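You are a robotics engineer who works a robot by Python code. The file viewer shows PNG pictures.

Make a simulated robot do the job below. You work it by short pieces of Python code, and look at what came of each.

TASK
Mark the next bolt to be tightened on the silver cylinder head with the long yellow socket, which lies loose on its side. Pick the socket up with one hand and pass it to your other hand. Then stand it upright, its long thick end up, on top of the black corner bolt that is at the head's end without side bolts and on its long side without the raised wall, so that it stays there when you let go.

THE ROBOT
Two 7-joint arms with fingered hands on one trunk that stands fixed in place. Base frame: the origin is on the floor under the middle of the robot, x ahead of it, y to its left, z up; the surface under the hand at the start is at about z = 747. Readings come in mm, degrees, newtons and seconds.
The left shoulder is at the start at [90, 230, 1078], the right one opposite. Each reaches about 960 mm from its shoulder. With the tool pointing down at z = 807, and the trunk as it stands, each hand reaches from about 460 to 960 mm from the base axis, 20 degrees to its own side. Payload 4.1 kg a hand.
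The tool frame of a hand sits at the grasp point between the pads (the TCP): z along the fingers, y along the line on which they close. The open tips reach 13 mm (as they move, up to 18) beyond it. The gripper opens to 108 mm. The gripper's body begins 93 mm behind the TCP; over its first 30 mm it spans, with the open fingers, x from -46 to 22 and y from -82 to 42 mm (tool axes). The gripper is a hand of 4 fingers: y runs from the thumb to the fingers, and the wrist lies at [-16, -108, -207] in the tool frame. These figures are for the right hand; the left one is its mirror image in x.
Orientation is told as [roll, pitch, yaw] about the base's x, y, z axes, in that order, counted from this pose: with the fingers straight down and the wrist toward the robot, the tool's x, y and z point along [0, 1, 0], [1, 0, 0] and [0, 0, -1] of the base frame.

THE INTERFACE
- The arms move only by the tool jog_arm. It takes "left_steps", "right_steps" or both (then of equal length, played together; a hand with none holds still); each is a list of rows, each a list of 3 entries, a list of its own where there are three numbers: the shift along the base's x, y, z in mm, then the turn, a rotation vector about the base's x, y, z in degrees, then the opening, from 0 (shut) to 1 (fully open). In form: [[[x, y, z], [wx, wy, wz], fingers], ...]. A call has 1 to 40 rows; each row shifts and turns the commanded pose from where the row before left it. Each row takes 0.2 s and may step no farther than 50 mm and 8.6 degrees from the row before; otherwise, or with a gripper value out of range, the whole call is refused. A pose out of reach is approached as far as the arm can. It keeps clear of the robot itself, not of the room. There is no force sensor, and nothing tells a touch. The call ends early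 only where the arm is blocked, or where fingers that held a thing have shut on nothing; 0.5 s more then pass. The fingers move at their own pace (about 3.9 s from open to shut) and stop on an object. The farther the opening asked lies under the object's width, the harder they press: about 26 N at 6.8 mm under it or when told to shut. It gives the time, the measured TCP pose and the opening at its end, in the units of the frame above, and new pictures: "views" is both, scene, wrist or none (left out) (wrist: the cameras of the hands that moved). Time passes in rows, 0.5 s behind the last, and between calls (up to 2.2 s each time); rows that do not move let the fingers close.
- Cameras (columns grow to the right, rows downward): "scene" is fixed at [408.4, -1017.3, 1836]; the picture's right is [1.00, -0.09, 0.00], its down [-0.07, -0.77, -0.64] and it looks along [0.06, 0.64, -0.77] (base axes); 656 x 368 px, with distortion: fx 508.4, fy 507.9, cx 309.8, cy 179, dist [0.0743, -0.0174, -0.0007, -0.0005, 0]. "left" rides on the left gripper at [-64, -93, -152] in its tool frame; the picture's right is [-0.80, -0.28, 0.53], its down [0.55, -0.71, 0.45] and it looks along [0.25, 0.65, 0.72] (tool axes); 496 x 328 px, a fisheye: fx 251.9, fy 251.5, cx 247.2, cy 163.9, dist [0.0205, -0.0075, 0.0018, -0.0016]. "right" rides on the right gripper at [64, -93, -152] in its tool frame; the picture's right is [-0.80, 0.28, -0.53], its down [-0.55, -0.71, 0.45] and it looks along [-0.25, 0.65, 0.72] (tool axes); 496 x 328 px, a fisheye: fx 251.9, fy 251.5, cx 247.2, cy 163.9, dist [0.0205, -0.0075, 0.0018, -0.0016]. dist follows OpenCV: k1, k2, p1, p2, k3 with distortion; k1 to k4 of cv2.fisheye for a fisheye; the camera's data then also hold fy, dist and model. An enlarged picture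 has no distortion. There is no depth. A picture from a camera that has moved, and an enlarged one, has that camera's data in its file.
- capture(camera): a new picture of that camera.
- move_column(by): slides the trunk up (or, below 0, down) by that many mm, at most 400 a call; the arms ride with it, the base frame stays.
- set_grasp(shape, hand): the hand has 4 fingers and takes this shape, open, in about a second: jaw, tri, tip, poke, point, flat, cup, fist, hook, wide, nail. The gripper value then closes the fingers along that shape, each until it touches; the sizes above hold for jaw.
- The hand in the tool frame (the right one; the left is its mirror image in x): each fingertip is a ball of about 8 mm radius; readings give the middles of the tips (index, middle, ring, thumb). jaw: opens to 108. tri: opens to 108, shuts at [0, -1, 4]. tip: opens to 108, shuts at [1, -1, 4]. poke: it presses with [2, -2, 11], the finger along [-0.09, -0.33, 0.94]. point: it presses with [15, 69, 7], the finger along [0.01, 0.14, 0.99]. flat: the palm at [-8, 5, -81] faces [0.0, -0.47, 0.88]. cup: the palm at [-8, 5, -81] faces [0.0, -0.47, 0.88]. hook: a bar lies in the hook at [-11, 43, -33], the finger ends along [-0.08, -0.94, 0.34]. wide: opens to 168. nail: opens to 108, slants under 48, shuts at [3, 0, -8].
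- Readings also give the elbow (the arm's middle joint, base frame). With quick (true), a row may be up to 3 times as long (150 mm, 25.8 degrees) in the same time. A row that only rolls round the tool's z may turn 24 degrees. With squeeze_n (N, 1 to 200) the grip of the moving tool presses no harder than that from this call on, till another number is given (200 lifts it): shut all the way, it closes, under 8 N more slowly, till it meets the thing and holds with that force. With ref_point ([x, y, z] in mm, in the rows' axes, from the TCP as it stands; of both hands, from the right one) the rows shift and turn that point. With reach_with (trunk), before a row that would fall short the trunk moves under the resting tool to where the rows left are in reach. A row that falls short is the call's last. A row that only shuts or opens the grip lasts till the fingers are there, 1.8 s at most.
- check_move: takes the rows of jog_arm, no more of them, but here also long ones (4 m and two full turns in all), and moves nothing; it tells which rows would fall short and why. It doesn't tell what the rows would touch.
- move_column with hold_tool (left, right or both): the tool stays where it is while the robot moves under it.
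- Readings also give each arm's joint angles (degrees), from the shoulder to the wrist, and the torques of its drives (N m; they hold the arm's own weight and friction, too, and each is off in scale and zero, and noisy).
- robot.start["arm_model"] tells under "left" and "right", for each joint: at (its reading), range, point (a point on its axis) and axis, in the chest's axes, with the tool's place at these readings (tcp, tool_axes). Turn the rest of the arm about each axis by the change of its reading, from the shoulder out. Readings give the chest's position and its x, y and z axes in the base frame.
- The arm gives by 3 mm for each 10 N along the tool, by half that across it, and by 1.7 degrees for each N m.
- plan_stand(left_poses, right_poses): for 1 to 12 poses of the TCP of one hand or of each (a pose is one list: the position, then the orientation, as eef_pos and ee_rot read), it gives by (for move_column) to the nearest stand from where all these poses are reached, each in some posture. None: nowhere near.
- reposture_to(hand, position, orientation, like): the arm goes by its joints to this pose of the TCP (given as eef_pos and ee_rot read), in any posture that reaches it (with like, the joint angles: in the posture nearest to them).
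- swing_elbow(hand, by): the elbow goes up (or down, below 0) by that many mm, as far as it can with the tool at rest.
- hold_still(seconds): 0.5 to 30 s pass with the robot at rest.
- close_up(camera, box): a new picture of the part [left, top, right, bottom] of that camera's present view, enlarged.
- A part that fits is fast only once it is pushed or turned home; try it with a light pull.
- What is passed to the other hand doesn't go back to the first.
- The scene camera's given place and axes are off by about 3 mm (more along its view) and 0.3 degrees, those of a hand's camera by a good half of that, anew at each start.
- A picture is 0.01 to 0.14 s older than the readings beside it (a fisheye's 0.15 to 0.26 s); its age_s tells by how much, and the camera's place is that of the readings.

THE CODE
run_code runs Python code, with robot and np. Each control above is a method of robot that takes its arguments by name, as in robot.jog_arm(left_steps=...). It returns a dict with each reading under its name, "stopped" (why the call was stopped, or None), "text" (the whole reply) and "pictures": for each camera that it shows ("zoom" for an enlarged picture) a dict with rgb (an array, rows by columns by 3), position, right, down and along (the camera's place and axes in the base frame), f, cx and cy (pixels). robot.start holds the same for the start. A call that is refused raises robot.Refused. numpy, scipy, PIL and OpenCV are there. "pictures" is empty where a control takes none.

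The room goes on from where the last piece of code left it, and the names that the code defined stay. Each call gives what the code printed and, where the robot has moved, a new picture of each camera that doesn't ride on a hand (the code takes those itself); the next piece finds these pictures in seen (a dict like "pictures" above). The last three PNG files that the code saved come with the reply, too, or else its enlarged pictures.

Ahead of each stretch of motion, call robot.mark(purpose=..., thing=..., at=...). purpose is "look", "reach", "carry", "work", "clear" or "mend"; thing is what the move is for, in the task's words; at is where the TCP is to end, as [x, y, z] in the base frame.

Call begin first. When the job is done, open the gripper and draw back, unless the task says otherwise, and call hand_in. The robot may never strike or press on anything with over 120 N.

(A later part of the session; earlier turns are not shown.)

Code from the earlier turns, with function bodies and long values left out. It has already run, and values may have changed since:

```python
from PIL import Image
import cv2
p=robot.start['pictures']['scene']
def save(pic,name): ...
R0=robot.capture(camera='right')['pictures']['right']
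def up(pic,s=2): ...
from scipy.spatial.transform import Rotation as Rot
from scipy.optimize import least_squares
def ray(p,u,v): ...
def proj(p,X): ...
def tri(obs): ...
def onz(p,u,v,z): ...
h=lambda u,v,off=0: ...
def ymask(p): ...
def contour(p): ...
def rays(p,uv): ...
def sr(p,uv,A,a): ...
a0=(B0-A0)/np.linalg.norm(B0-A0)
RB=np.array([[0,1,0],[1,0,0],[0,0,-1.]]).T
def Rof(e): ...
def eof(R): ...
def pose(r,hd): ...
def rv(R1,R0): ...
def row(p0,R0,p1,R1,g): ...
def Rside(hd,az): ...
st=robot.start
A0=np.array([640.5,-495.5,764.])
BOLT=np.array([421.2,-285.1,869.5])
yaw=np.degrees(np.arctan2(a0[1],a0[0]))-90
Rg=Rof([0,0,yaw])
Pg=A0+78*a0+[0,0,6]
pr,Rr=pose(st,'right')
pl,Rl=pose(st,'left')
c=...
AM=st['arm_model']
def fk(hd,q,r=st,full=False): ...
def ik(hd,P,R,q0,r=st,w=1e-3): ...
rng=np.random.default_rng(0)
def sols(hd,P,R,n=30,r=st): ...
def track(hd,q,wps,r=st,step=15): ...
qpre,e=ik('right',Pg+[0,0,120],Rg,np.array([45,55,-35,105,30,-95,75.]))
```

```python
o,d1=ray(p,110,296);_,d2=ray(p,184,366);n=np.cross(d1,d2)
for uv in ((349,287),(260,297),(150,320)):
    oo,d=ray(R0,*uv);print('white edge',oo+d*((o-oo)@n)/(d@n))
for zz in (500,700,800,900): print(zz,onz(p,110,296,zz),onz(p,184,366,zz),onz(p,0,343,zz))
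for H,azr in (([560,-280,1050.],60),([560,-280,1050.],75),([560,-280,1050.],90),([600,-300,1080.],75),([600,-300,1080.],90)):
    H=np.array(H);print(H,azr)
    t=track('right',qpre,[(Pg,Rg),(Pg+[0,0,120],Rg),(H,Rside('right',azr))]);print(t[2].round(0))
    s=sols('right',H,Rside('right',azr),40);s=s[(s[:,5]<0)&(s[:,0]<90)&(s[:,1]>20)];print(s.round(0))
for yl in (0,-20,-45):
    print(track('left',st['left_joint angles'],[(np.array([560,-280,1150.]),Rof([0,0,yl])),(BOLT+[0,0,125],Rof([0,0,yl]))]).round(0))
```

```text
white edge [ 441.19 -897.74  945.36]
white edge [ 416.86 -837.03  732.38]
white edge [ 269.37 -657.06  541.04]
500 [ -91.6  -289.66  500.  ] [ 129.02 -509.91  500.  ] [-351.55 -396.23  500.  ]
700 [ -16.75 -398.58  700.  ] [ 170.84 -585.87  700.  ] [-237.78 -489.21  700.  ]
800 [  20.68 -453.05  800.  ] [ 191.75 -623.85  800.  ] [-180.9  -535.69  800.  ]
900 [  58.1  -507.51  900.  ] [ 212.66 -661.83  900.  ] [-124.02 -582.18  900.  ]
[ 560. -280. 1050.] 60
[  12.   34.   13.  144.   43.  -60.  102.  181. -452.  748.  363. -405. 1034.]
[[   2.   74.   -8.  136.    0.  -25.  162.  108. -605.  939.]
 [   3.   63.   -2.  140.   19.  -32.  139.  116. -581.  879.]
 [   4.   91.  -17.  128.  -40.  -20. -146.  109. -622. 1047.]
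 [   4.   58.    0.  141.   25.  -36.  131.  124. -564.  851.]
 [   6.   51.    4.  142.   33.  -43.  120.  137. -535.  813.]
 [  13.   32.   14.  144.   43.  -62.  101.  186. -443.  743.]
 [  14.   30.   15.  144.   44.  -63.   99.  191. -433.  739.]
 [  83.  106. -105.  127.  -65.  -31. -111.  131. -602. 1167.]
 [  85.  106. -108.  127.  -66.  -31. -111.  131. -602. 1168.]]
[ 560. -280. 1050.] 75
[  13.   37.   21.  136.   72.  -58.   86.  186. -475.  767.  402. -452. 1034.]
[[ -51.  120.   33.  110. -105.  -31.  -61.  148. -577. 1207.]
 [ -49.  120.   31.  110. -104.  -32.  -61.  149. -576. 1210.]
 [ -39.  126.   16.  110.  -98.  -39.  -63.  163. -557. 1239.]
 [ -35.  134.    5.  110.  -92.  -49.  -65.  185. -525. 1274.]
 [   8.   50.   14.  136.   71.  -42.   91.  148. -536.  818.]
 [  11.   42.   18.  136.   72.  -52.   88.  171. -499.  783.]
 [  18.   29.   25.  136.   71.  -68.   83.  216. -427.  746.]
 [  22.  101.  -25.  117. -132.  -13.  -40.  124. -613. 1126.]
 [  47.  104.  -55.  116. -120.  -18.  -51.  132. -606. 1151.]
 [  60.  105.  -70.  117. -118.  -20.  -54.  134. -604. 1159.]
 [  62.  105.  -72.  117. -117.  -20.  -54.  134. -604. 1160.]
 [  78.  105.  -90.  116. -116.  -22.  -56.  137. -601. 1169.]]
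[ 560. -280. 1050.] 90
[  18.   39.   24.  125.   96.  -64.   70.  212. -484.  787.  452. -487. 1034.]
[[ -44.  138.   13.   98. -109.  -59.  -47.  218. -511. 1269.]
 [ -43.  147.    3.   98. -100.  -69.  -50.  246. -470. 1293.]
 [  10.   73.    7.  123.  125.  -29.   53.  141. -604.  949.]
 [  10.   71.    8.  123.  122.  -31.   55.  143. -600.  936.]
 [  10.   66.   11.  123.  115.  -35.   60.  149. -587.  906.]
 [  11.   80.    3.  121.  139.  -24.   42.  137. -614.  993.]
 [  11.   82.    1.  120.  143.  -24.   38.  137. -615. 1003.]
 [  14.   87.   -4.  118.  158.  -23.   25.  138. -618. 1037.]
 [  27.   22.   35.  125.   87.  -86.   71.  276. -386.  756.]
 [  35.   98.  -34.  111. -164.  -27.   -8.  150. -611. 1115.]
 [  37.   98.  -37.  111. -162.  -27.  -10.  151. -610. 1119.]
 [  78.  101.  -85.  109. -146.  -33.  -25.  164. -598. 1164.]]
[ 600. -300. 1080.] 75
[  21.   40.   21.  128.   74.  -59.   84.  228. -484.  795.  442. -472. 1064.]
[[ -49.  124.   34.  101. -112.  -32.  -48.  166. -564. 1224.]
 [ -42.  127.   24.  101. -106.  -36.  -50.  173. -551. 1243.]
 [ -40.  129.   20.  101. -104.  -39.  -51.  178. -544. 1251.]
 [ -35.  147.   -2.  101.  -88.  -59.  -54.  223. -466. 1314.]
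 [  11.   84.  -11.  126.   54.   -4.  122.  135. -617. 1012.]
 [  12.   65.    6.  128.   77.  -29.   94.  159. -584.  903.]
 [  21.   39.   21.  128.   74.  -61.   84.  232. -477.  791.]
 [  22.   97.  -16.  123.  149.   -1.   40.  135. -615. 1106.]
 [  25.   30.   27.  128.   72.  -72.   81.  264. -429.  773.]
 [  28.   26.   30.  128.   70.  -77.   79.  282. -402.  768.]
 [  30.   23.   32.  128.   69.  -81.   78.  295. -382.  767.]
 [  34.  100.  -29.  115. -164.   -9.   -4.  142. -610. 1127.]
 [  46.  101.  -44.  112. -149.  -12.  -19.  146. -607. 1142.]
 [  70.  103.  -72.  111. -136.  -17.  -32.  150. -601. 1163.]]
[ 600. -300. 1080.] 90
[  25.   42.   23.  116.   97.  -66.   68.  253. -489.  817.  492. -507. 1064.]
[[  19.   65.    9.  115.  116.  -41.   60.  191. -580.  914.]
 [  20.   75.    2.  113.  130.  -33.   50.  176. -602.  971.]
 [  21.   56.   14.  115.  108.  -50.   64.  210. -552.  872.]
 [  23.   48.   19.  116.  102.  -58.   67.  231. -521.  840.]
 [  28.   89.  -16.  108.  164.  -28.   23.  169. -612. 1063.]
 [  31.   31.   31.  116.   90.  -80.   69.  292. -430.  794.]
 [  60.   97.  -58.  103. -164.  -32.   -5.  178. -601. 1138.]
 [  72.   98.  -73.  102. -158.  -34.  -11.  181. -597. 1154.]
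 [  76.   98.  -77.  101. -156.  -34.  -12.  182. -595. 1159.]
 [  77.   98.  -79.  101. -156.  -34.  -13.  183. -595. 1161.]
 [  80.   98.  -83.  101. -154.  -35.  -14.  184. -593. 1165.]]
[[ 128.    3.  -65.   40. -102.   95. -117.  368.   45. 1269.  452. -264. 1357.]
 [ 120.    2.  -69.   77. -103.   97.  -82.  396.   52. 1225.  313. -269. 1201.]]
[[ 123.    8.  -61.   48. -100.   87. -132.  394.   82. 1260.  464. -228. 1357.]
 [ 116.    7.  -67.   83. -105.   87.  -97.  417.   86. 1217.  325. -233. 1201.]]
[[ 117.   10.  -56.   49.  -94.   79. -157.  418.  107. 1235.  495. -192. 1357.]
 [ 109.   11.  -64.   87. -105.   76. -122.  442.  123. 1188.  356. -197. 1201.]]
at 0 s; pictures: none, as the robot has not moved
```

```python
def chest(dz):
    return {'chest axes':st['chest axes'],'chest position':np.array(st['chest position'])+[0,0,dz]}
for seed in ([45,55,-35,105,30,-95,75.],[55,70,-48,103,50,-95,85.],[75,76,-75,103,55,-88,95.]):
    q,e=ik('right',Pg+[0,0,120],Rg,np.array(seed));print('pre',q.round(0),fk('right',q,st,True)[2][3].round(0))
    qg=track('right',q,[(Pg,Rg)])[0];print(' grasp',qg.round(0))
    for dz,H,azr in ((0,[620,-230,1100.],70),(150,[600,-230,1150.],70),(150,[600,-230,1150.],85),(200,[600,-230,1150.],75)):
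        t=track('right',qg[:7],[(Pg+[0,0,max(dz,120)],Rg),(np.array(H),Rside('right',azr)),(np.array(H)-120*Rside('right',azr)[:,2],Rside('right',azr))],chest(dz));print('   ',dz,H,azr,t[1].round(0),t[2].round(0)[3:10])
zw=robot.close_up(camera='scene',box=[0,230,240,368])['pictures']['zoom'];save(zw,'a.png')
zw2=robot.close_up(camera='right',box=[90,240,390,328])['pictures']['zoom'];save(zw2,'b.png')
```

```text
pre [  49.   61.  -33.  102.   41. -101.   76.] [ 323. -526.  967.]
 grasp [  40.   57.  -38.  100.   32.  -90.   79.  300. -522.  911.  601. -377.  977.]
    0 [620, -230, 1100.0] 70 [  28.   35.    9.  133.   51.  -61.   99.  276. -445.  793.  447. -387. 1084.] [ 130.   74.  -59.   88.  203. -508.  807.]
    150 [600, -230, 1150.0] 70 [  12.   37.    2.  134.   48.  -45.   95.  182. -466.  909.  427. -387. 1134.] [ 131.   78.  -35.   81.   88. -546.  968.]
    150 [600, -230, 1150.0] 85 [  16.   43.    7.  126.   82.  -45.   73.  198. -494.  940.  474. -427. 1134.] [ 114.  105.  -55.   56.  167. -527.  962.]
    200 [600, -230, 1150.0] 75 [   8.   40.    0.  130.   60.  -37.   83.  155. -480.  962.  442. -402. 1134.] [ 124.   96.  -33.   60.   87. -548. 1021.]
pre [ 56.  69. -48. 104.  49. -93.  84.] [ 313. -546. 1024.]
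 grasp [  47.   65.  -53.  101.   39.  -84.   88.  302. -542.  968.  601. -377.  977.]
    0 [620, -230, 1100.0] 70 [  24.   56.   -5.  132.   45.  -40.  117.  230. -542.  870.  447. -387. 1084.] [ 129.   75.  -22.  101.  108. -609.  952.]
    150 [600, -230, 1150.0] 70 [  11.   54.  -10.  132.   34.  -28.  117.  165. -540.  978.  427. -387. 1134.] [ 129.   50.   -3.  114.   64. -611. 1101.]
    150 [600, -230, 1150.0] 85 [  17.   70.  -14.  126.   90.  -14.   77.  176. -590. 1080.  474. -427. 1134.] [ 113.  122.  -39.   46.  136. -582. 1037.]
    200 [600, -230, 1150.0] 75 [   9.   56.  -14.  128.   44.  -17.  106.  149. -551. 1038.  442. -402. 1134.] [ 122.   56.   14.  108.   90. -620. 1201.]
pre [ 72.  76. -72. 106.  57. -82.  92.] [ 306. -551. 1099.]
 grasp [  63.   72.  -77.  103.   46.  -74.   99.  313. -548. 1044.  601. -377.  977.]
    0 [620, -230, 1100.0] 70 [  27.   76.  -24.  127.   16.  -19.  155.  200. -597.  983.  447. -387. 1084.] [ 122.   19.    2.  157.   94. -622. 1031.]
    150 [600, -230, 1150.0] 70 [  13.   66.  -22.  127.    4.  -15.  152.  163. -581. 1048.  427. -387. 1134.] [ 122.    8.    4.  153.   68. -609. 1097.]
    150 [600, -230, 1150.0] 85 [  23.   79.  -33.  124.   48.    5.  118.  180. -603. 1134.  474. -427. 1134.] [ 112.   43.   32.  129.  143. -616. 1230.]
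    200 [600, -230, 1150.0] 75 [  11.   63.  -24.  122.   12.   -6.  140.  154. -572. 1076.  442. -402. 1134.] [ 116.   17.   14.  142.   83. -608. 1143.]
at 0 s; pictures: a.png, b.png
```

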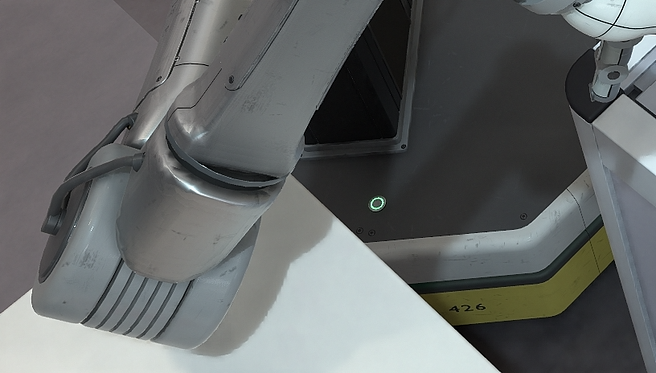

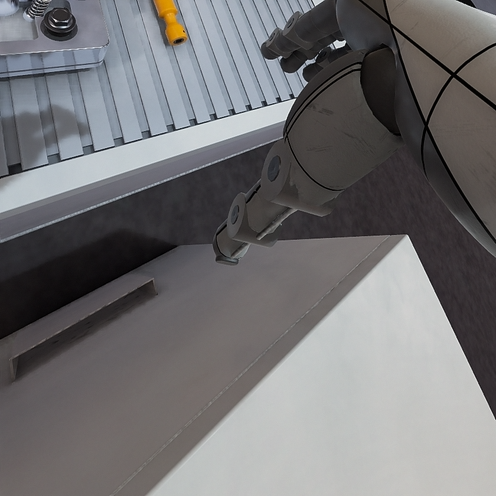

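```python
o,d1=ray(zw,293,175);_,d2=ray(zw,499,372);n=np.cross(d1,d2)
for uv in ((407,236),(280,363),(148,495)):
    oo,d=ray(zw2,*uv);print('white edge',oo+d*((o-oo)@n)/(d@n))
for zz in (850,880,900,920): print(zz,onz(zw,293,175,zz),onz(zw,499,372,zz),onz(zw,0,315,zz),onz(zw,30,290,zz),onz(zw2,407,236,zz),onz(zw2,148,495,zz))
```

```text
white edge [ 440.55 -898.99  944.81]
white edge [ 269.67 -727.67  944.7 ]
white edge [ 186.45 -644.24  944.64]
850 [  35.85 -477.28  850.  ] [ 205.35 -647.2   850.  ] [-159.76 -571.33  850.  ] [-143.17 -553.92  850.  ] [  490.25 -1020.56   850.  ] [ 158.86 -688.15  850.  ]
880 [  47.18 -493.71  880.  ] [ 211.53 -658.46  880.  ] [-142.47 -584.9   880.  ] [-126.39 -568.02  880.  ] [ 474.52 -982.09  880.  ] [ 167.6  -674.23  880.  ]
900 [  54.74 -504.66  900.  ] [ 215.65 -665.97  900.  ] [-130.95 -593.95  900.  ] [-115.2  -577.42  900.  ] [ 464.04 -956.44  900.  ] [ 173.44 -664.95  900.  ]
920 [  62.3  -515.62  920.  ] [ 219.77 -673.47  920.  ] [-119.43 -602.99  920.  ] [-104.01 -586.82  920.  ] [ 453.55 -930.8   920.  ] [ 179.27 -655.67  920.  ]
at 0 s; pictures: none, as the robot has not moved
```

```python
def cabd(X):
    u=(X[0]+X[1]+458)/2**.5; v=(X[1]-X[0]+508)/2**.5; w=X[2]-945
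    return np.linalg.norm(np.maximum([u,v,w],0))
def dens(P0,R0,wps,n=5):
    out=[]
    for P1,R1 in wps:
        w=rv(R1,R0)
        out+=[(P0+(P1-P0)*k/n,Rot.from_rotvec(w*k/n,degrees=True).as_matrix()@R0) for k in range(1,n+1)]
        P0,R0=P1,R1
    return out
def show(t):
    for x in t: print(x.round(0),'cab',round(cabd(x[7:10])))
for dz in (200,):
    q=np.array(st['right_joint angles']);P0,R0_=fk('right',q)
    print('hold');qh=track('right',q,[(P0,R0_)],chest(dz));show(qh)
    H=np.array([620,-200,1180.]);RH=Rside('right',75)
    for qq in (qh[0,:7],q):
        P1,R1=fk('right',qq,chest(dz))
        show(track('right',qq,dens(P1,R1,[(Pg+[0,0,80],Rg),(Pg,Rg),(Pg+[0,0,100],Rg),(H,RH),(H-100*RH[:,2],RH)],3),chest(dz)));print()
```

```text
hold
[ -28.   65.   52.  136.   79.  -85.   19.  -36. -591. 1133.  256. -574. 1314.] cab 188
[ -11.   70.   14.  132.   50.  -78.   46.   52. -603. 1127.  365. -507. 1228.] cab 182
[  13.   59.  -16.  116.   29.  -84.   62.  171. -558. 1057.  480. -441. 1143.] cab 123
[  29.   42.  -29.   88.   15.  -82.   72.  277. -466. 1013.  601. -377. 1057.] cab 202
[  28.   41.  -31.   85.   14.  -79.   72.  274. -461. 1005.  601. -377. 1030.] cab 201
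[  28.   40.  -32.   82.   13.  -76.   73.  271. -454.  997.  601. -377. 1004.] cab 201
[  27.   38.  -33.   78.   11.  -72.   74.  270. -446.  990.  601. -377.  977.] cab 204
[  28.   40.  -31.   83.   13.  -77.   73.  272. -456.  999.  601. -377. 1010.] cab 201
[  29.   42.  -30.   87.   15.  -81.   72.  275. -464. 1009.  601. -377. 1044.] cab 201
[  30.   43.  -29.   90.   17.  -85.   71.  280. -470. 1019.  601. -377. 1077.] cab 203
[  21.   44.  -11.  112.   33.  -79.   74.  232. -488. 1002.  526. -405. 1154.] cab 154
[  17.   37.    2.  124.   48.  -69.   77.  210. -461.  967.  477. -411. 1175.] cab 148
[  17.   24.    6.  130.   56.  -55.   79.  216. -389.  925.  462. -372. 1164.] cab 202
[  15.   27.   10.  129.   62.  -54.   77.  201. -413.  931.  453. -404. 1164.] cab 174
[  13.   30.   14.  129.   69.  -54.   75.  186. -435.  938.  445. -436. 1164.] cab 148
[  11.   33.   19.  127.   76.  -54.   71.  171. -454.  946.  436. -468. 1164.] cab 124

[ -28.   93.   38.  130.   73.  -72.   52.   48. -620. 1291.  365. -507. 1362.] cab 346
[ -59.  136.   23.  116.   42.  -36.  114.  233. -529. 1428.  480. -441. 1209.] cab 497
[ -88.  164.   35.   85.   51.  -33.  133.  380. -422. 1314.  601. -377. 1057.] cab 472
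[ -92.  166.   35.   81.   49.  -33.  135.  384. -418. 1292.  601. -377. 1030.] cab 458
[ -95.  168.   36.   77.   48.  -32.  136.  387. -413. 1268.  601. -377. 1004.] cab 444
[ -99.  170.   36.   73.   47.  -30.  138.  389. -408. 1243.  601. -377.  977.] cab 431
[ -94.  167.   36.   78.   48.  -32.  136.  386. -415. 1274.  601. -377. 1010.] cab 448
[ -90.  165.   35.   83.   50.  -33.  134.  382. -420. 1303.  601. -377. 1044.] cab 465
[ -85.  163.   34.   87.   52.  -34.  131.  376. -424. 1330.  601. -377. 1077.] cab 482
[ -88.  140.   52.  103.   24.  -23.  148.  278. -530. 1349.  526. -405. 1154.] cab 429
[-128.  132.  103.  106.  -13.   -8.  176.  205. -581. 1275.  477. -411. 1175.] cab 335
[-161.  153.  150.  110.  -25.    1.  177.  181. -548. 1114.  462. -372. 1164.] cab 181
[-166.  152.  155.  110.  -24.    5.  176.  158. -556. 1116.  453. -404. 1164.] cab 176
[-171.  151.  160.  109.  -23.   10.  175.  137. -563. 1118.  445. -436. 1164.] cab 175
[-176.  150.  165.  108.  -21.   15.  174.  118. -568. 1122.  436. -469. 1164.] cab 177
at 0 s; pictures: none, as the robot has not moved
```

```python
for dz in (240,280):
    q=np.array(st['right_joint angles']);P0,R0_=fk('right',q)
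    qh=track('right',q,[(P0,R0_)],chest(dz));show(qh)
    t=track('right',qh[0,:7],dens(P0,R0_,[(np.array([620,-480,1050.]),Rof([0,0,-30])),(Pg+[0,0,80],Rg),(Pg,Rg),(Pg+[0,0,100],Rg)],2),chest(dz));show(t)
    for H,azr in (([620,-200,1200.],75),([640,-180,1200.],85)):
        H=np.array(H);RH=Rside('right',azr);print(dz,H,azr)
        show(track('right',t[-1,:7],dens(Pg+[0,0,100],Rg,[(H,RH),(H-80*RH[:,2],RH)],3),chest(dz)))
        for yl in (-15,):
            print(track('left',st['left_joint angles'],[(H+[0,0,100],Rof([0,0,yl])),(H+[0,0,45],Rof([0,0,yl])),(BOLT+[0,0,125],Rof([0,0,yl]))],chest(dz)).round(0))
```

```text
[ -29.   62.   47.  136.   73.  -82.   17.  -47. -580. 1152.  256. -574. 1314.] cab 207
[  -6.   71.   12.  130.   52.  -81.   47.   76. -605. 1171.  383. -506. 1285.] cab 226
[  25.   62.  -18.  113.   37.  -90.   63.  221. -562. 1141.  518. -440. 1257.] cab 212
[  26.   52.  -27.  102.   24.  -85.   69.  245. -520. 1089.  559. -408. 1157.] cab 193
[  29.   42.  -34.   84.   15.  -77.   75.  274. -465. 1049.  601. -377. 1057.] cab 215
[  28.   40.  -36.   79.   13.  -72.   76.  272. -454. 1037.  601. -377. 1017.] cab 216
[  28.   37.  -37.   72.   11.  -66.   77.  272. -440. 1026.  601. -377.  977.] cab 221
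[  28.   40.  -35.   80.   13.  -73.   76.  272. -457. 1040.  601. -377. 1027.] cab 215
[  29.   43.  -33.   87.   16.  -79.   74.  276. -470. 1055.  601. -377. 1077.] cab 216
240 [ 620. -200. 1200.] 75
[  19.   46.  -16.  110.   33.  -72.   77.  219. -500. 1047.  526. -405. 1160.] cab 161
[  14.   41.   -3.  122.   47.  -60.   80.  190. -485. 1017.  477. -411. 1188.] cab 136
[  14.   30.    1.  129.   56.  -46.   81.  195. -423.  974.  462. -372. 1184.] cab 165
[  12.   33.    4.  128.   61.  -45.   79.  181. -444.  982.  455. -398. 1184.] cab 143
[  10.   36.    7.  128.   67.  -44.   77.  166. -463.  991.  448. -423. 1184.] cab 123
[   8.   39.   10.  127.   73.  -43.   74.  152. -480. 1001.  441. -449. 1184.] cab 107
[[ 111.   18.  -66.   63. -105.   83. -125.  443.  162. 1452.  520. -156. 1507.]
 [ 107.   17.  -69.   68. -108.   80. -121.  453.  168. 1425.  520. -156. 1452.]
 [  97.   -5.  -83.   84. -126.   82.  -81.  432.   54. 1307.  321. -241. 1201.]]
240 [ 640. -180. 1200.] 85
[  22.   46.  -16.  108.   37.  -73.   74.  231. -499. 1053.  541. -408. 1163.] cab 172
[  18.   42.   -3.  117.   57.  -61.   72.  215. -486. 1030.  511. -418. 1191.] cab 158
[  20.   31.    2.  120.   73.  -48.   69.  232. -427.  993.  514. -377. 1184.] cab 192
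[  19.   33.    5.  119.   79.  -49.   66.  224. -443. 1000.  512. -403. 1184.] cab 178
[  18.   35.    8.  118.   84.  -50.   63.  216. -457. 1006.  509. -430. 1184.] cab 166
[  17.   37.   10.  116.   89.  -51.   60.  210. -468. 1012.  507. -456. 1184.] cab 156
[[ 110.   20.  -66.   62. -105.   82. -128.  447.  177. 1448.  540. -136. 1507.]
 [ 106.   19.  -69.   67. -108.   79. -123.  457.  184. 1421.  540. -136. 1452.]
 [  97.   -5.  -83.   84. -126.   82.  -82.  432.   55. 1304.  321. -241. 1201.]]
[ -30.   58.   42.  136.   68.  -79.   15.  -57. -568. 1171.  256. -574. 1314.] cab 226
[  -5.   63.   10.  129.   45.  -82.   43.   74. -584. 1160.  383. -506. 1285.] cab 215
[  21.   55.  -14.  111.   30.  -90.   58.  216. -537. 1132.  518. -440. 1257.] cab 210
[  23.   45.  -23.   97.   18.  -83.   64.  237. -491. 1088.  559. -408. 1157.] cab 203
[  26.   36.  -29.   78.    9.  -73.   71.  268. -434. 1059.  601. -377. 1057.] cab 235
[  26.   34.  -31.   71.    7.  -67.   72.  268. -422. 1051.  601. -377. 1017.] cab 239
[  26.   31.  -32.   64.    5.  -61.   74.  271. -407. 1044.  601. -377.  977.] cab 248
[  26.   34.  -30.   73.    7.  -68.   72.  267. -425. 1053.  601. -377. 1027.] cab 238
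[  27.   37.  -28.   81.   10.  -75.   70.  269. -440. 1064.  601. -377. 1077.] cab 235
280 [ 620. -200. 1200.] 75
[  17.   39.  -12.  106.   28.  -71.   71.  210. -467. 1051.  526. -405. 1160.] cab 177
[  12.   34.   -1.  120.   46.  -60.   72.  178. -451. 1026.  477. -411. 1188.] cab 154
[  11.   24.    3.  126.   59.  -47.   72.  177. -394.  993.  462. -372. 1184.] cab 177
[   9.   27.    6.  126.   64.  -46.   70.  165. -415. 1000.  455. -398. 1184.] cab 158
[   8.   30.    9.  126.   70.  -46.   68.  153. -433. 1008.  448. -423. 1184.] cab 140
[   6.   33.   12.  125.   75.  -46.   65.  141. -450. 1016.  441. -449. 1184.] cab 127
[[ 108.   18.  -68.   67. -107.   81. -122.  451.  167. 1473.  520. -156. 1507.]
 [ 104.   17.  -71.   70. -110.   78. -118.  459.  170. 1445.  520. -156. 1452.]
 [  93.   -7.  -86.   82. -130.   80.  -81.  429.   52. 1318.  321. -241. 1201.]]
280 [ 640. -180. 1200.] 85
[  19.   39.  -13.  104.   33.  -72.   68.  222. -467. 1057.  541. -408. 1163.] cab 188
[  16.   35.   -1.  115.   55.  -62.   66.  205. -454. 1039.  511. -418. 1191.] cab 175
[  17.   25.    4.  118.   75.  -51.   61.  218. -398. 1010.  514. -377. 1184.] cab 207
[  16.   28.    7.  117.   80.  -52.   58.  212. -414. 1016.  512. -403. 1184.] cab 195
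[  16.   30.   10.  115.   84.  -53.   56.  206. -427. 1021.  509. -430. 1184.] cab 184
[  15.   32.   13.  113.   89.  -55.   53.  201. -440. 1027.  507. -456. 1184.] cab 176
[[ 107.   20.  -68.   66. -107.   80. -125.  455.  182. 1469.  540. -136. 1507.]
 [ 103.   19.  -70.   69. -110.   77. -121.  463.  187. 1441.  540. -136. 1452.]
 [  93.   -6.  -85.   82. -130.   81.  -81.  429.   53. 1315.  321. -241. 1201.]]
at 0 s; pictures: none, as the robot has not moved
```

```python
robot.mark(purpose='reach',thing='long yellow socket',at=[float(x) for x in Pg])
r=robot.move_column(by=260,hold_tool='right');print(r['text'])
```

```text
clock: 4.3
left_eef_pos: [555.5, -96.5, 1367.2]
left_ee_rot: [0.1, 0.0, 0.2]
left_gripper_width: 107.6
left_shape: jaw
left_fingertips: [[-9.6, 61.4, 4.3], [9.6, 62.7, 4.4], [27.9, 62.0, 0.3], [6.2, -60.9, 2.0]]
left_joint angles: [114.4, 32.9, -64.6, 86.0, -100.0, 97.4, -103.4]
left_joint torques: [23.48, 6.07, 7.84, -2.2, -0.25, 0.07, -0.21]
left_elbow: [426.3, 254.5, 1519.0]
right_eef_pos: [370.0, -564.7, 1103.2]
right_ee_rot: [0.1, 0.0, 0.0]
right_gripper_width: 107.8
right_shape: jaw
right_fingertips: [[8.6, 61.5, 3.3], [-10.6, 62.3, 4.7], [-28.0, 62.2, 0.1], [-6.5, -61.0, 1.9]]
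right_joint angles: [-30.2, 60.4, 44.4, 136.0, 70.7, -79.8, 16.3]
right_joint torques: [-0.01, 15.93, 7.52, 2.09, -1.04, 0.71, 0.11]
right_elbow: [-56.3, -575.9, 1165.5]
trunk travel left (down, up): [-815.0, 125.0]
chest position: [6.5, -6.7, 1308.7]
chest axes: [[1.0, 0.0, -0.005], [0.0, 1.0, 0.0047], [0.005, -0.0047, 1.0]]
at 4 s; pictures: scene
```

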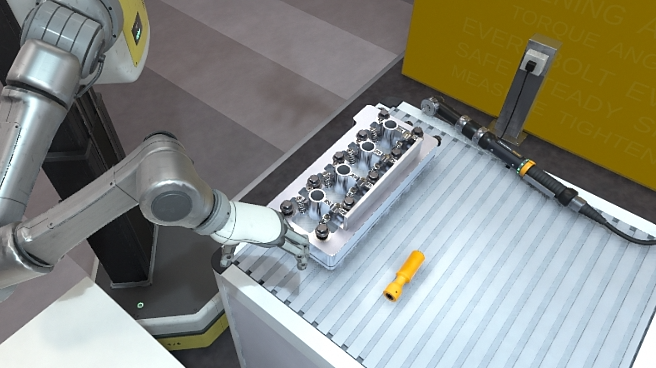

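```python
from scipy.special import comb
def bez(ctrl,t):
    n=len(ctrl)-1;return sum(comb(n,i)*t**i*(1-t)**(n-i)*np.array(c,float) for i,c in enumerate(ctrl))
def ease(t): t=np.clip(t,0,1);return 0.5*(1-np.cos(np.pi*t))*0.7+0.3*t
def path(ctrl,R0,R1,n,r0=0.,r1=1.):
    w=rv(R1,R0)
    return [(bez(ctrl,ease(k/n)),Rot.from_rotvec(w*ease((k/n-r0)/(r1-r0)),degrees=True).as_matrix()@R0) for k in range(n+1)]
def torows(ps,g):
    g=np.broadcast_to(g,len(ps)-1)
    rows=[row(*ps[i],*ps[i+1],g[i]) for i in range(len(ps)-1)]
    print('max step',max(np.linalg.norm(x[0]) for x in rows).round(1),max(np.linalg.norm(x[1]) for x in rows).round(1))
    return rows
def brief(r,hds=('left','right')):
    print('t',r['clock'],'stopped',r['stopped'],'chest',r['chest position'])
    for hd in hds:
        for k in ('eef_pos','ee_rot','gripper_width','fingertips','joint angles','joint torques','elbow'): print(' ',hd,k,np.array(r[hd+'_'+k]).tolist())
r=robot.set_grasp(shape='tri',hand='right');brief(r,['right'])
pr,Rr=pose(r,'right')
ps=path([pr,[600,-490,1080],Pg+[0,0,200],Pg+[0,0,60]],Rr,Rg,14,0,.85)
rows=torows(ps,0.6)
print(robot.check_move(right_steps=rows)['text'])
show(track('right',r['right_joint angles'],ps[2::2],r))
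```

```text
t 5.2 stopped None chest [6.5, -6.6, 1308.7]
  right eef_pos [370.0, -564.6, 1103.7]
  right ee_rot [0.1, 0.0, 0.0]
  right gripper_width 105.4
  right fingertips [[9.7, 61.3, 4.3], [-10.6, 62.3, 4.7], [-27.6, -8.1, -54.2], [-6.5, -61.0, 1.9]]
  right joint angles [-30.2, 60.4, 44.5, 136.0, 70.7, -79.8, 16.3]
  right joint torques [0.6, 15.87, 7.68, 2.38, -1.18, 0.8, 0.04]
  right elbow [-56.3, -575.9, 1165.5]
max step 48.5 4.9
every row is in reach
right fingertips at the last pose, as now bent (base frame): [[744.0, -470.0, 826.0], [731.0, -485.0, 826.0], [668.0, -451.0, 885.0], [642.0, -401.0, 828.0]]
[ -22.   65.   32.  133.   63.  -78.   26.   -3. -593. 1171.  312. -556. 1304.] cab 226
[  -5.   68.   10.  128.   51.  -79.   42.   80. -599. 1171.  392. -514. 1284.] cab 226
[  13.   62.  -10.  118.   37.  -84.   53.  171. -570. 1136.  476. -464. 1244.] cab 195
[  23.   51.  -21.  105.   25.  -85.   61.  232. -522. 1097.  544. -419. 1187.] cab 193
[  26.   44.  -27.   93.   16.  -82.   68.  261. -479. 1070.  584. -390. 1123.] cab 210
[  27.   39.  -30.   83.   12.  -77.   72.  269. -453. 1052.  600. -378. 1069.] cab 222
[  27.   37.  -31.   79.   10.  -73.   73.  269. -443. 1044.  601. -377. 1037.] cab 224
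at 5 s; pictures: scene
```

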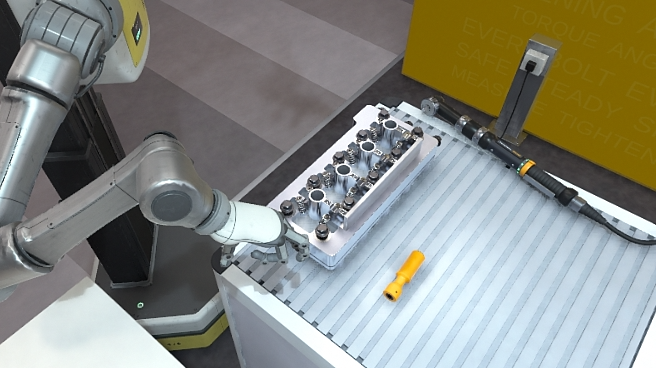

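```python
r=robot.jog_arm(right_steps=rows,views='wrist');brief(r,['right'])
cmd={'right':ps[-1]}
R1=r['pictures']['right'];Image.fromarray(up(R1)).save('a.png')
def zoomat(cam,pic,pts,m=12):
    uv=proj(pic,np.array(pts));lo=uv.min(0)-m;hi=uv.max(0)+m
    Hh,Ww=pic['rgb'].shape[:2]
    box=[int(max(lo[0],0)),int(max(lo[1],0)),int(min(hi[0],Ww)),int(min(hi[1],Hh))]
    return robot.close_up(camera=cam,box=box)['pictures']['zoom']
zr3=zoomat('right',R1,[A0,A0+140*a0],25)
PROF=np.array([[0,16],[1,17],[27,17],[37,10],[54,10],[57,17.5],[61,17.8],[68,16],[138,16]])
def overlay(pic,A,a,s=2,extra=[]):
    im=up(pic,s).copy();u=np.cross(a,[0.3,0.2,1]);u/=np.linalg.norm(u);v=np.cross(a,u);th=np.linspace(0,2*np.pi,48)
    for ss,rr in PROF[[0,2,3,6,8]]:
        for q in proj(pic,A+ss*a+rr*(np.outer(np.cos(th),u)+np.outer(np.sin(th),v))): cv2.circle(im,tuple(np.round(q*s+(s-1)/2).astype(int).tolist()),1,(255,0,0),-1)
    for X in extra: cv2.circle(im,tuple(np.round(proj(pic,X)[0]*s+(s-1)/2).astype(int).tolist()),2,(0,255,0),-1)
    return im
Image.fromarray(overlay(zr3,A0,a0)).save('b.png')
```

```text
t 9.2 stopped None chest [8.2, -5.1, 1309.5]
  right eef_pos [690.3, -435.2, 827.8]
  right ee_rot [-0.1, 0.0, -42.0]
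  right gripper_width 63.9
  right fingertips [[8.5, 40.0, 3.9], [-10.2, 40.4, 4.3], [-26.6, -8.4, -59.0], [-3.6, -40.2, 2.7]]
  right joint angles [25.8, 37.2, -30.7, 80.7, 9.2, -73.9, 73.2]
  right joint torques [18.95, 12.32, 6.13, 5.9, -1.76, 0.16, 0.09]
  right elbow [259.8, -442.6, 1041.9]
at 9 s; pictures: scene, a.png, b.png
```

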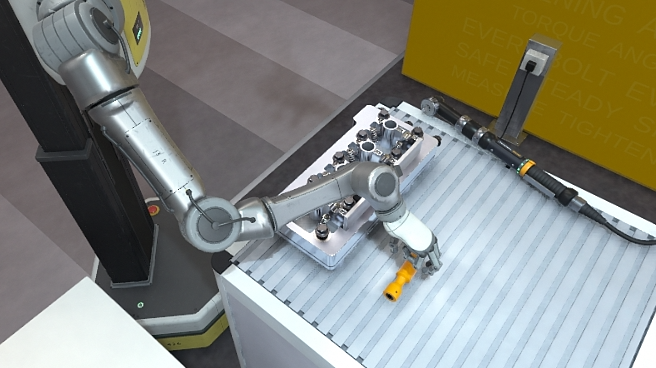

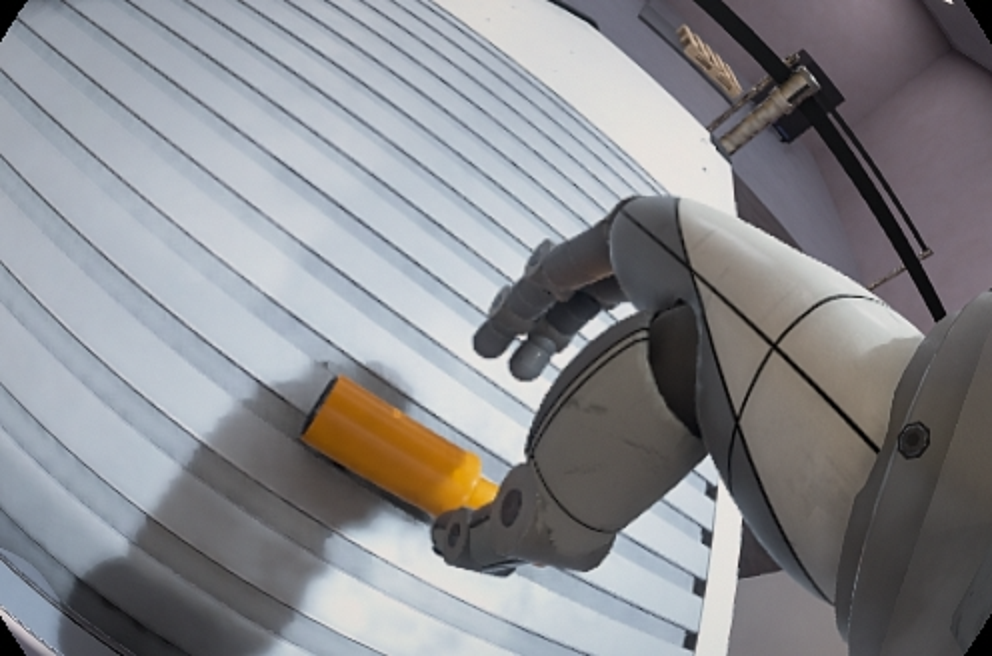

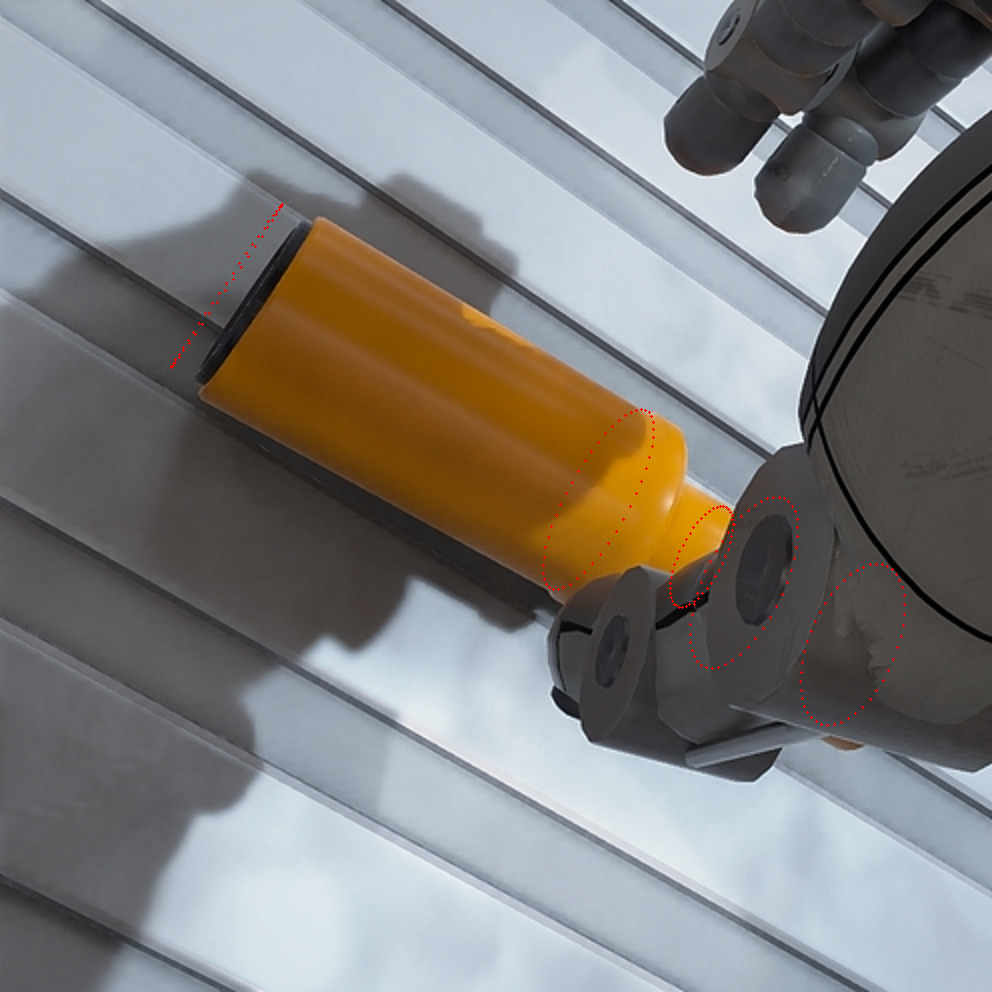

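```python
pr,Rr=pose(r,'right')
Pg2=A0+77*a0+[0,0,3]
ps=path([pr,Pg2],Rr,Rr,5)
rows=torows(ps,0.55)+[[[0,0,0],[0,0,0],0.0]]
r=robot.jog_arm(right_steps=rows,views='wrist');brief(r,['right'])
R2=r['pictures']['right'];Image.fromarray(up(R2)).save('a.png')
zr4=zoomat('right',R2,[A0,A0+140*a0],25);Image.fromarray(overlay(zr4,A0,a0)).save('b.png')
save(zoomat('scene',p,[A0,A0+140*a0],20),'c.png')
```

```text
max step 16.8 0.0
t 13.8 stopped None chest [8.6, -5.3, 1309.4]
  right eef_pos [692.9, -438.8, 768.2]
  right ee_rot [-0.1, 0.0, -42.0]
  right gripper_width 24.0
  right fingertips [[9.8, 16.6, 3.5], [-9.1, 17.6, 3.8], [-28.5, -5.9, -69.8], [-1.3, -27.7, 2.6]]
  right joint angles [25.5, 33.6, -32.5, 70.2, 6.1, -64.8, 74.6]
  right joint torques [21.09, 11.65, 5.82, 6.21, -2.03, 0.4, 0.12]
  right elbow [263.0, -425.5, 1029.2]
at 14 s; pictures: scene, a.png, b.png, c.png
```

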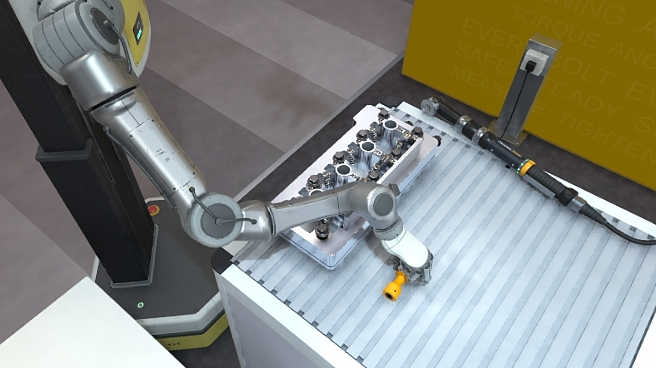

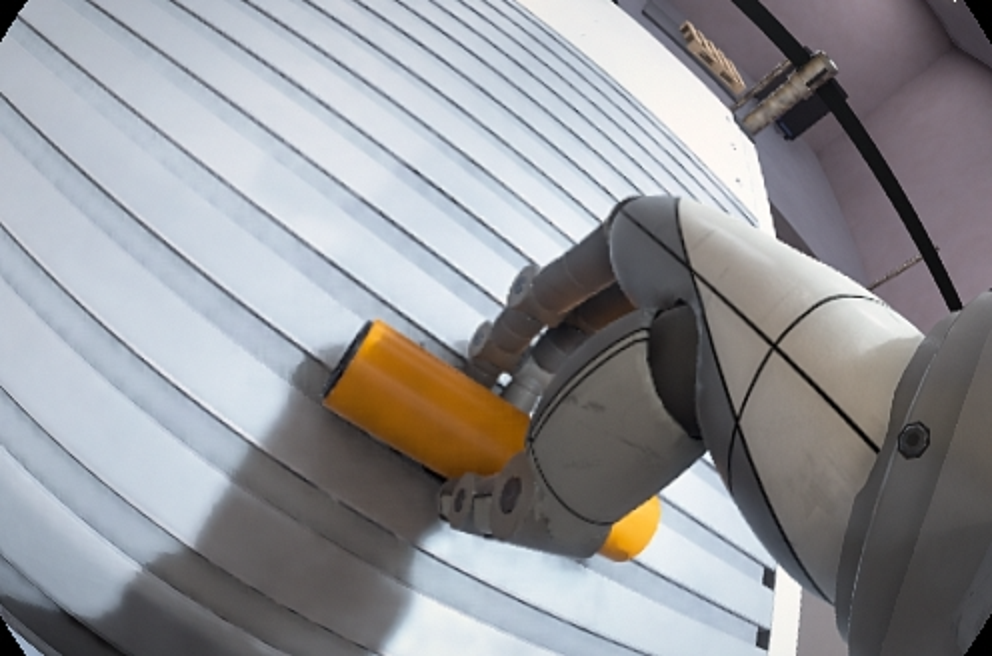

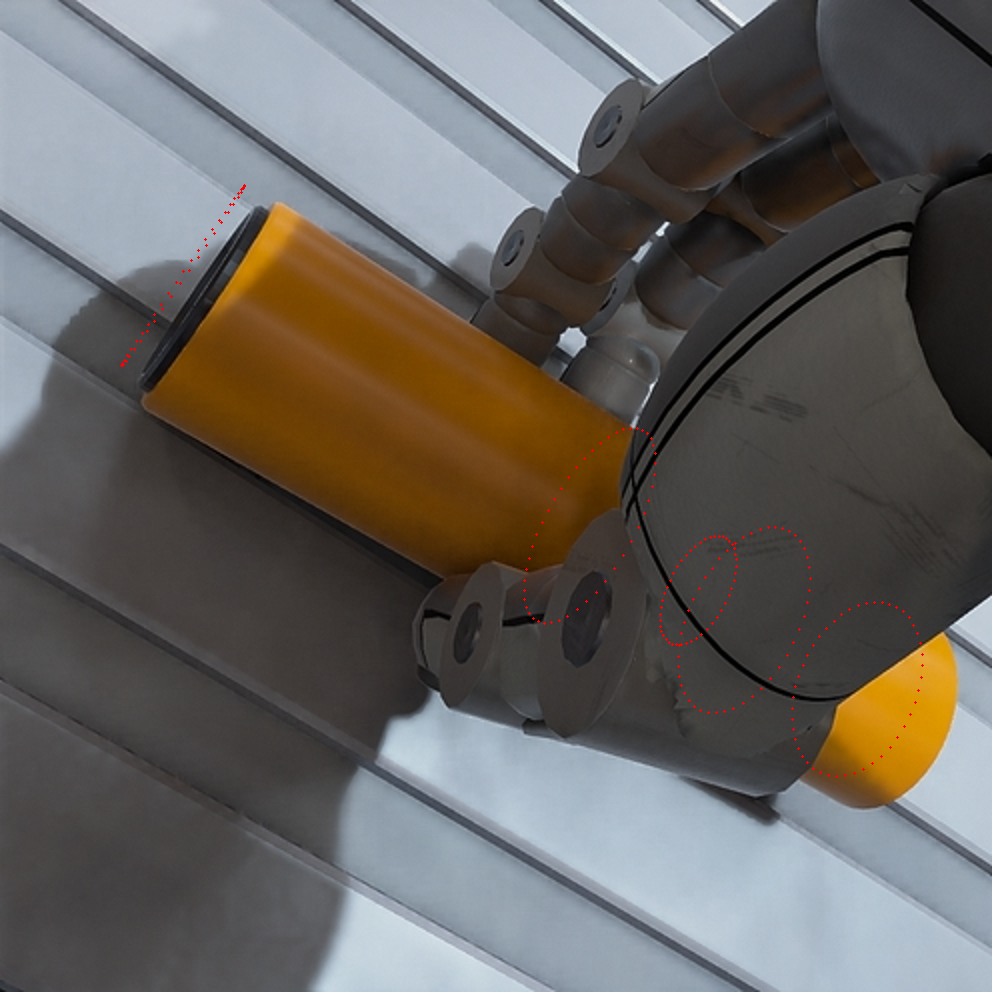

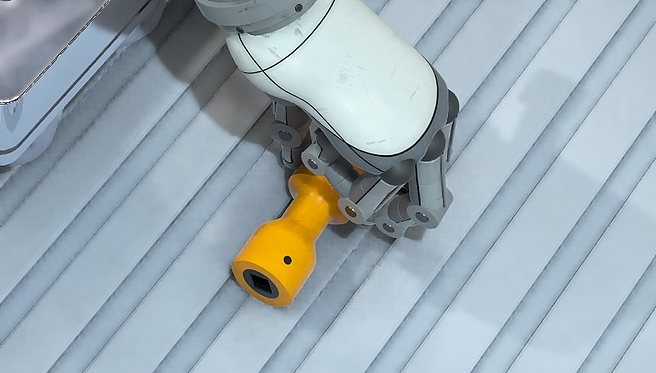

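```python
H=np.array([640,-200,1200.]);RH=Rside('right',85)
robot.mark(purpose='carry',thing='long yellow socket',at=H.tolist())
pr,Rr=pose(r,'right')
rgrasp=r
r=robot.jog_arm(right_steps=[[[0,0,d],[0,0,0],0.0] for d in (8,16,20,16)],views='wrist');brief(r,['right'])
R3=r['pictures']['right']
p2,Rr2=pose(r,'right');A1=A0+p2-pr
zr5=zoomat('right',R3,[A1,A1+140*a0],25);Image.fromarray(overlay(zr5,A1,a0,extra=[p2+Rr2@np.array(f) for f in r['right_fingertips']])).save('b.png')
```

```text
t 15.2 stopped None chest [8.6, -5.6, 1308.9]
  right eef_pos [696.1, -438.3, 830.0]
  right ee_rot [0.0, 0.0, -42.0]
  right gripper_width 23.6
  right fingertips [[10.3, 17.2, 4.5], [-9.9, 18.2, 5.5], [-27.5, -4.5, -70.5], [-1.3, -27.7, 2.6]]
  right joint angles [26.1, 37.2, -30.4, 80.2, 9.5, -73.6, 72.7]
  right joint torques [22.54, 11.73, 6.96, 6.05, -2.11, 0.37, -0.05]
  right elbow [264.3, -442.7, 1043.0]
at 15 s; pictures: scene, b.png
```

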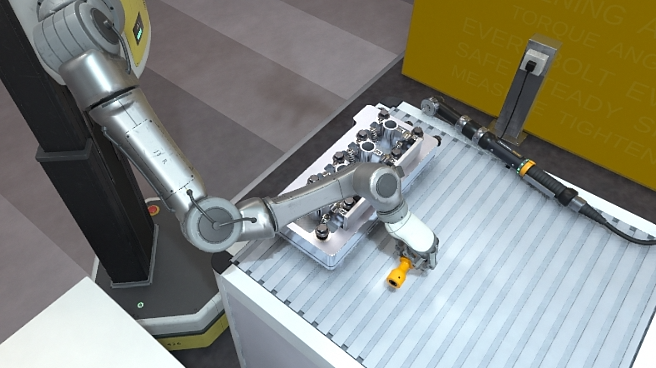

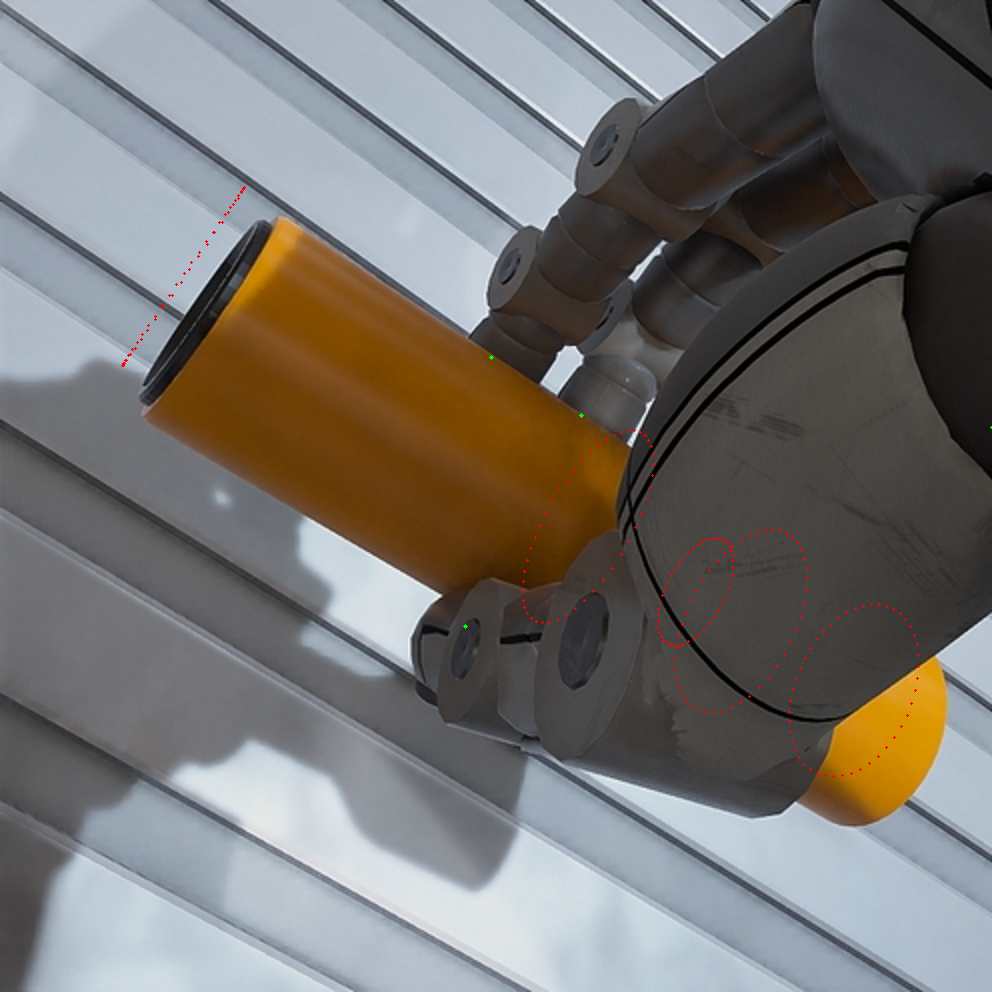

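```python
pr,Rr=pose(r,'right');pl,Rl=pose(r,'left')
RL=Rof([0,0,-15])
psr=path([pr,pr+[0,0,150],H+[10,-110,-70],H],Rr,RH,19)
psl=path([pl,H+[-10,5,150],H+[-5,4,105]],Rl,RL,19)
rowr=torows(psr,0.0);rowl=torows(psl,0.55)
print(robot.check_move(right_steps=rowr,left_steps=rowl)['text'])
show(track('right',r['right_joint angles'],psr[1::3],r))
print(track('left',r['left_joint angles'],psl[1::6],r).round(0))
```

```text
max step 35.6 7.0
max step 12.4 1.1
every row is in reach
left fingertips at the last pose, as now bent (base frame): [[690.0, -219.0, 1302.0], [696.0, -201.0, 1302.0], [700.0, -184.0, 1306.0], [576.0, -172.0, 1304.0]]
right fingertips at the last pose, as now bent (base frame): [[655.0, -198.0, 1209.0], [655.0, -198.0, 1189.0], [628.0, -271.0, 1172.0], [610.0, -196.0, 1197.0]]
[  26.   38.  -29.   80.   12.  -72.   72.  268. -447. 1046.  601. -385. 1047.] cab 222
[  23.   42.  -23.   90.   22.  -71.   68.  249. -474. 1056.  582. -420. 1097.] cab 198
[  20.   46.  -12.  101.   39.  -69.   66.  225. -500. 1067.  552. -456. 1157.] cab 178
[  17.   45.   -2.  110.   56.  -65.   65.  209. -505. 1064.  523. -470. 1198.] cab 165
[  16.   40.    4.  116.   68.  -60.   66.  209. -483. 1042.  508. -453. 1207.] cab 162
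[  17.   34.    6.  118.   74.  -54.   65.  216. -448. 1017.  509. -421. 1196.] cab 176
[  18.   29.    6.  119.   77.  -51.   63.  223. -422. 1003.  514. -397. 1184.] cab 192
[[ 115.   31.  -65.   84. -101.   97. -104.  432.  243. 1518.  449.  -84. 1574.]
 [ 114.   24.  -66.   72. -103.   91. -113.  439.  198. 1502.  489. -125. 1561.]
 [ 112.   18.  -67.   63. -105.   85. -122.  445.  165. 1477.  525. -153. 1533.]
 [ 110.   18.  -67.   63. -106.   81. -125.  451.  165. 1462.  535. -152. 1512.]]
at 15 s; pictures: scene
```

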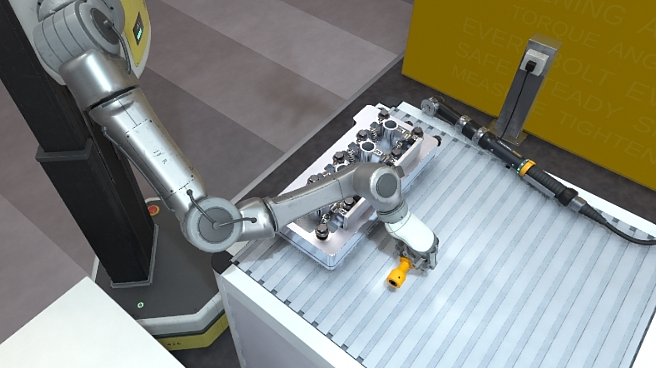

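```python
robot.set_grasp(shape='tri',hand='left')
r=robot.jog_arm(right_steps=rowr,left_steps=rowl,views='wrist');brief(r)
R4=r['pictures']['right'];L4=r['pictures']['left']
Image.fromarray(np.vstack([up(L4),up(R4)])).save('a.png')
pts=[H+[0,0,-80],H+[0,0,70]]
hs=zoomat('scene',p,pts+[H+[0,0,120]],25);hr=zoomat('right',R4,pts,25);hl=zoomat('left',L4,pts,35)
Image.fromarray(np.vstack([up(hl),up(hr)])).save('b.png');Image.fromarray(up(hs)).save('c.png')
```

```text
t 21.2 stopped None chest [8.9, -4.8, 1309.0]
  left eef_pos [633.9, -194.1, 1307.2]
  left ee_rot [-0.3, 0.1, -15.2]
  left gripper_width 58.1
  left fingertips [[-9.6, 36.6, 4.3], [10.3, 36.5, 3.5], [27.0, -8.1, -59.2], [4.4, -36.5, 3.0]]
  left joint angles [109.7, 19.6, -66.9, 65.7, -104.8, 81.4, -124.2]
  left joint torques [26.47, 7.13, 7.83, -1.17, 0.02, -0.28, -0.23]
  left elbow [445.6, 178.4, 1470.9]
  right eef_pos [636.7, -201.7, 1197.7]
  right ee_rot [90.0, 0.3, -5.1]
  right gripper_width 23.7
  right fingertips [[9.8, 16.0, 4.3], [-9.8, 16.7, 4.1], [-27.5, -4.5, -70.5], [-1.3, -27.7, 2.6]]
  right joint angles [16.9, 29.9, 5.0, 120.5, 76.5, -50.1, 64.6]
  right joint torques [17.37, 9.44, 5.7, 7.34, -0.11, 1.77, 0.18]
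  right elbow [214.6, -425.1, 1005.9]
at 21 s; pictures: scene, a.png, b.png, c.png
```

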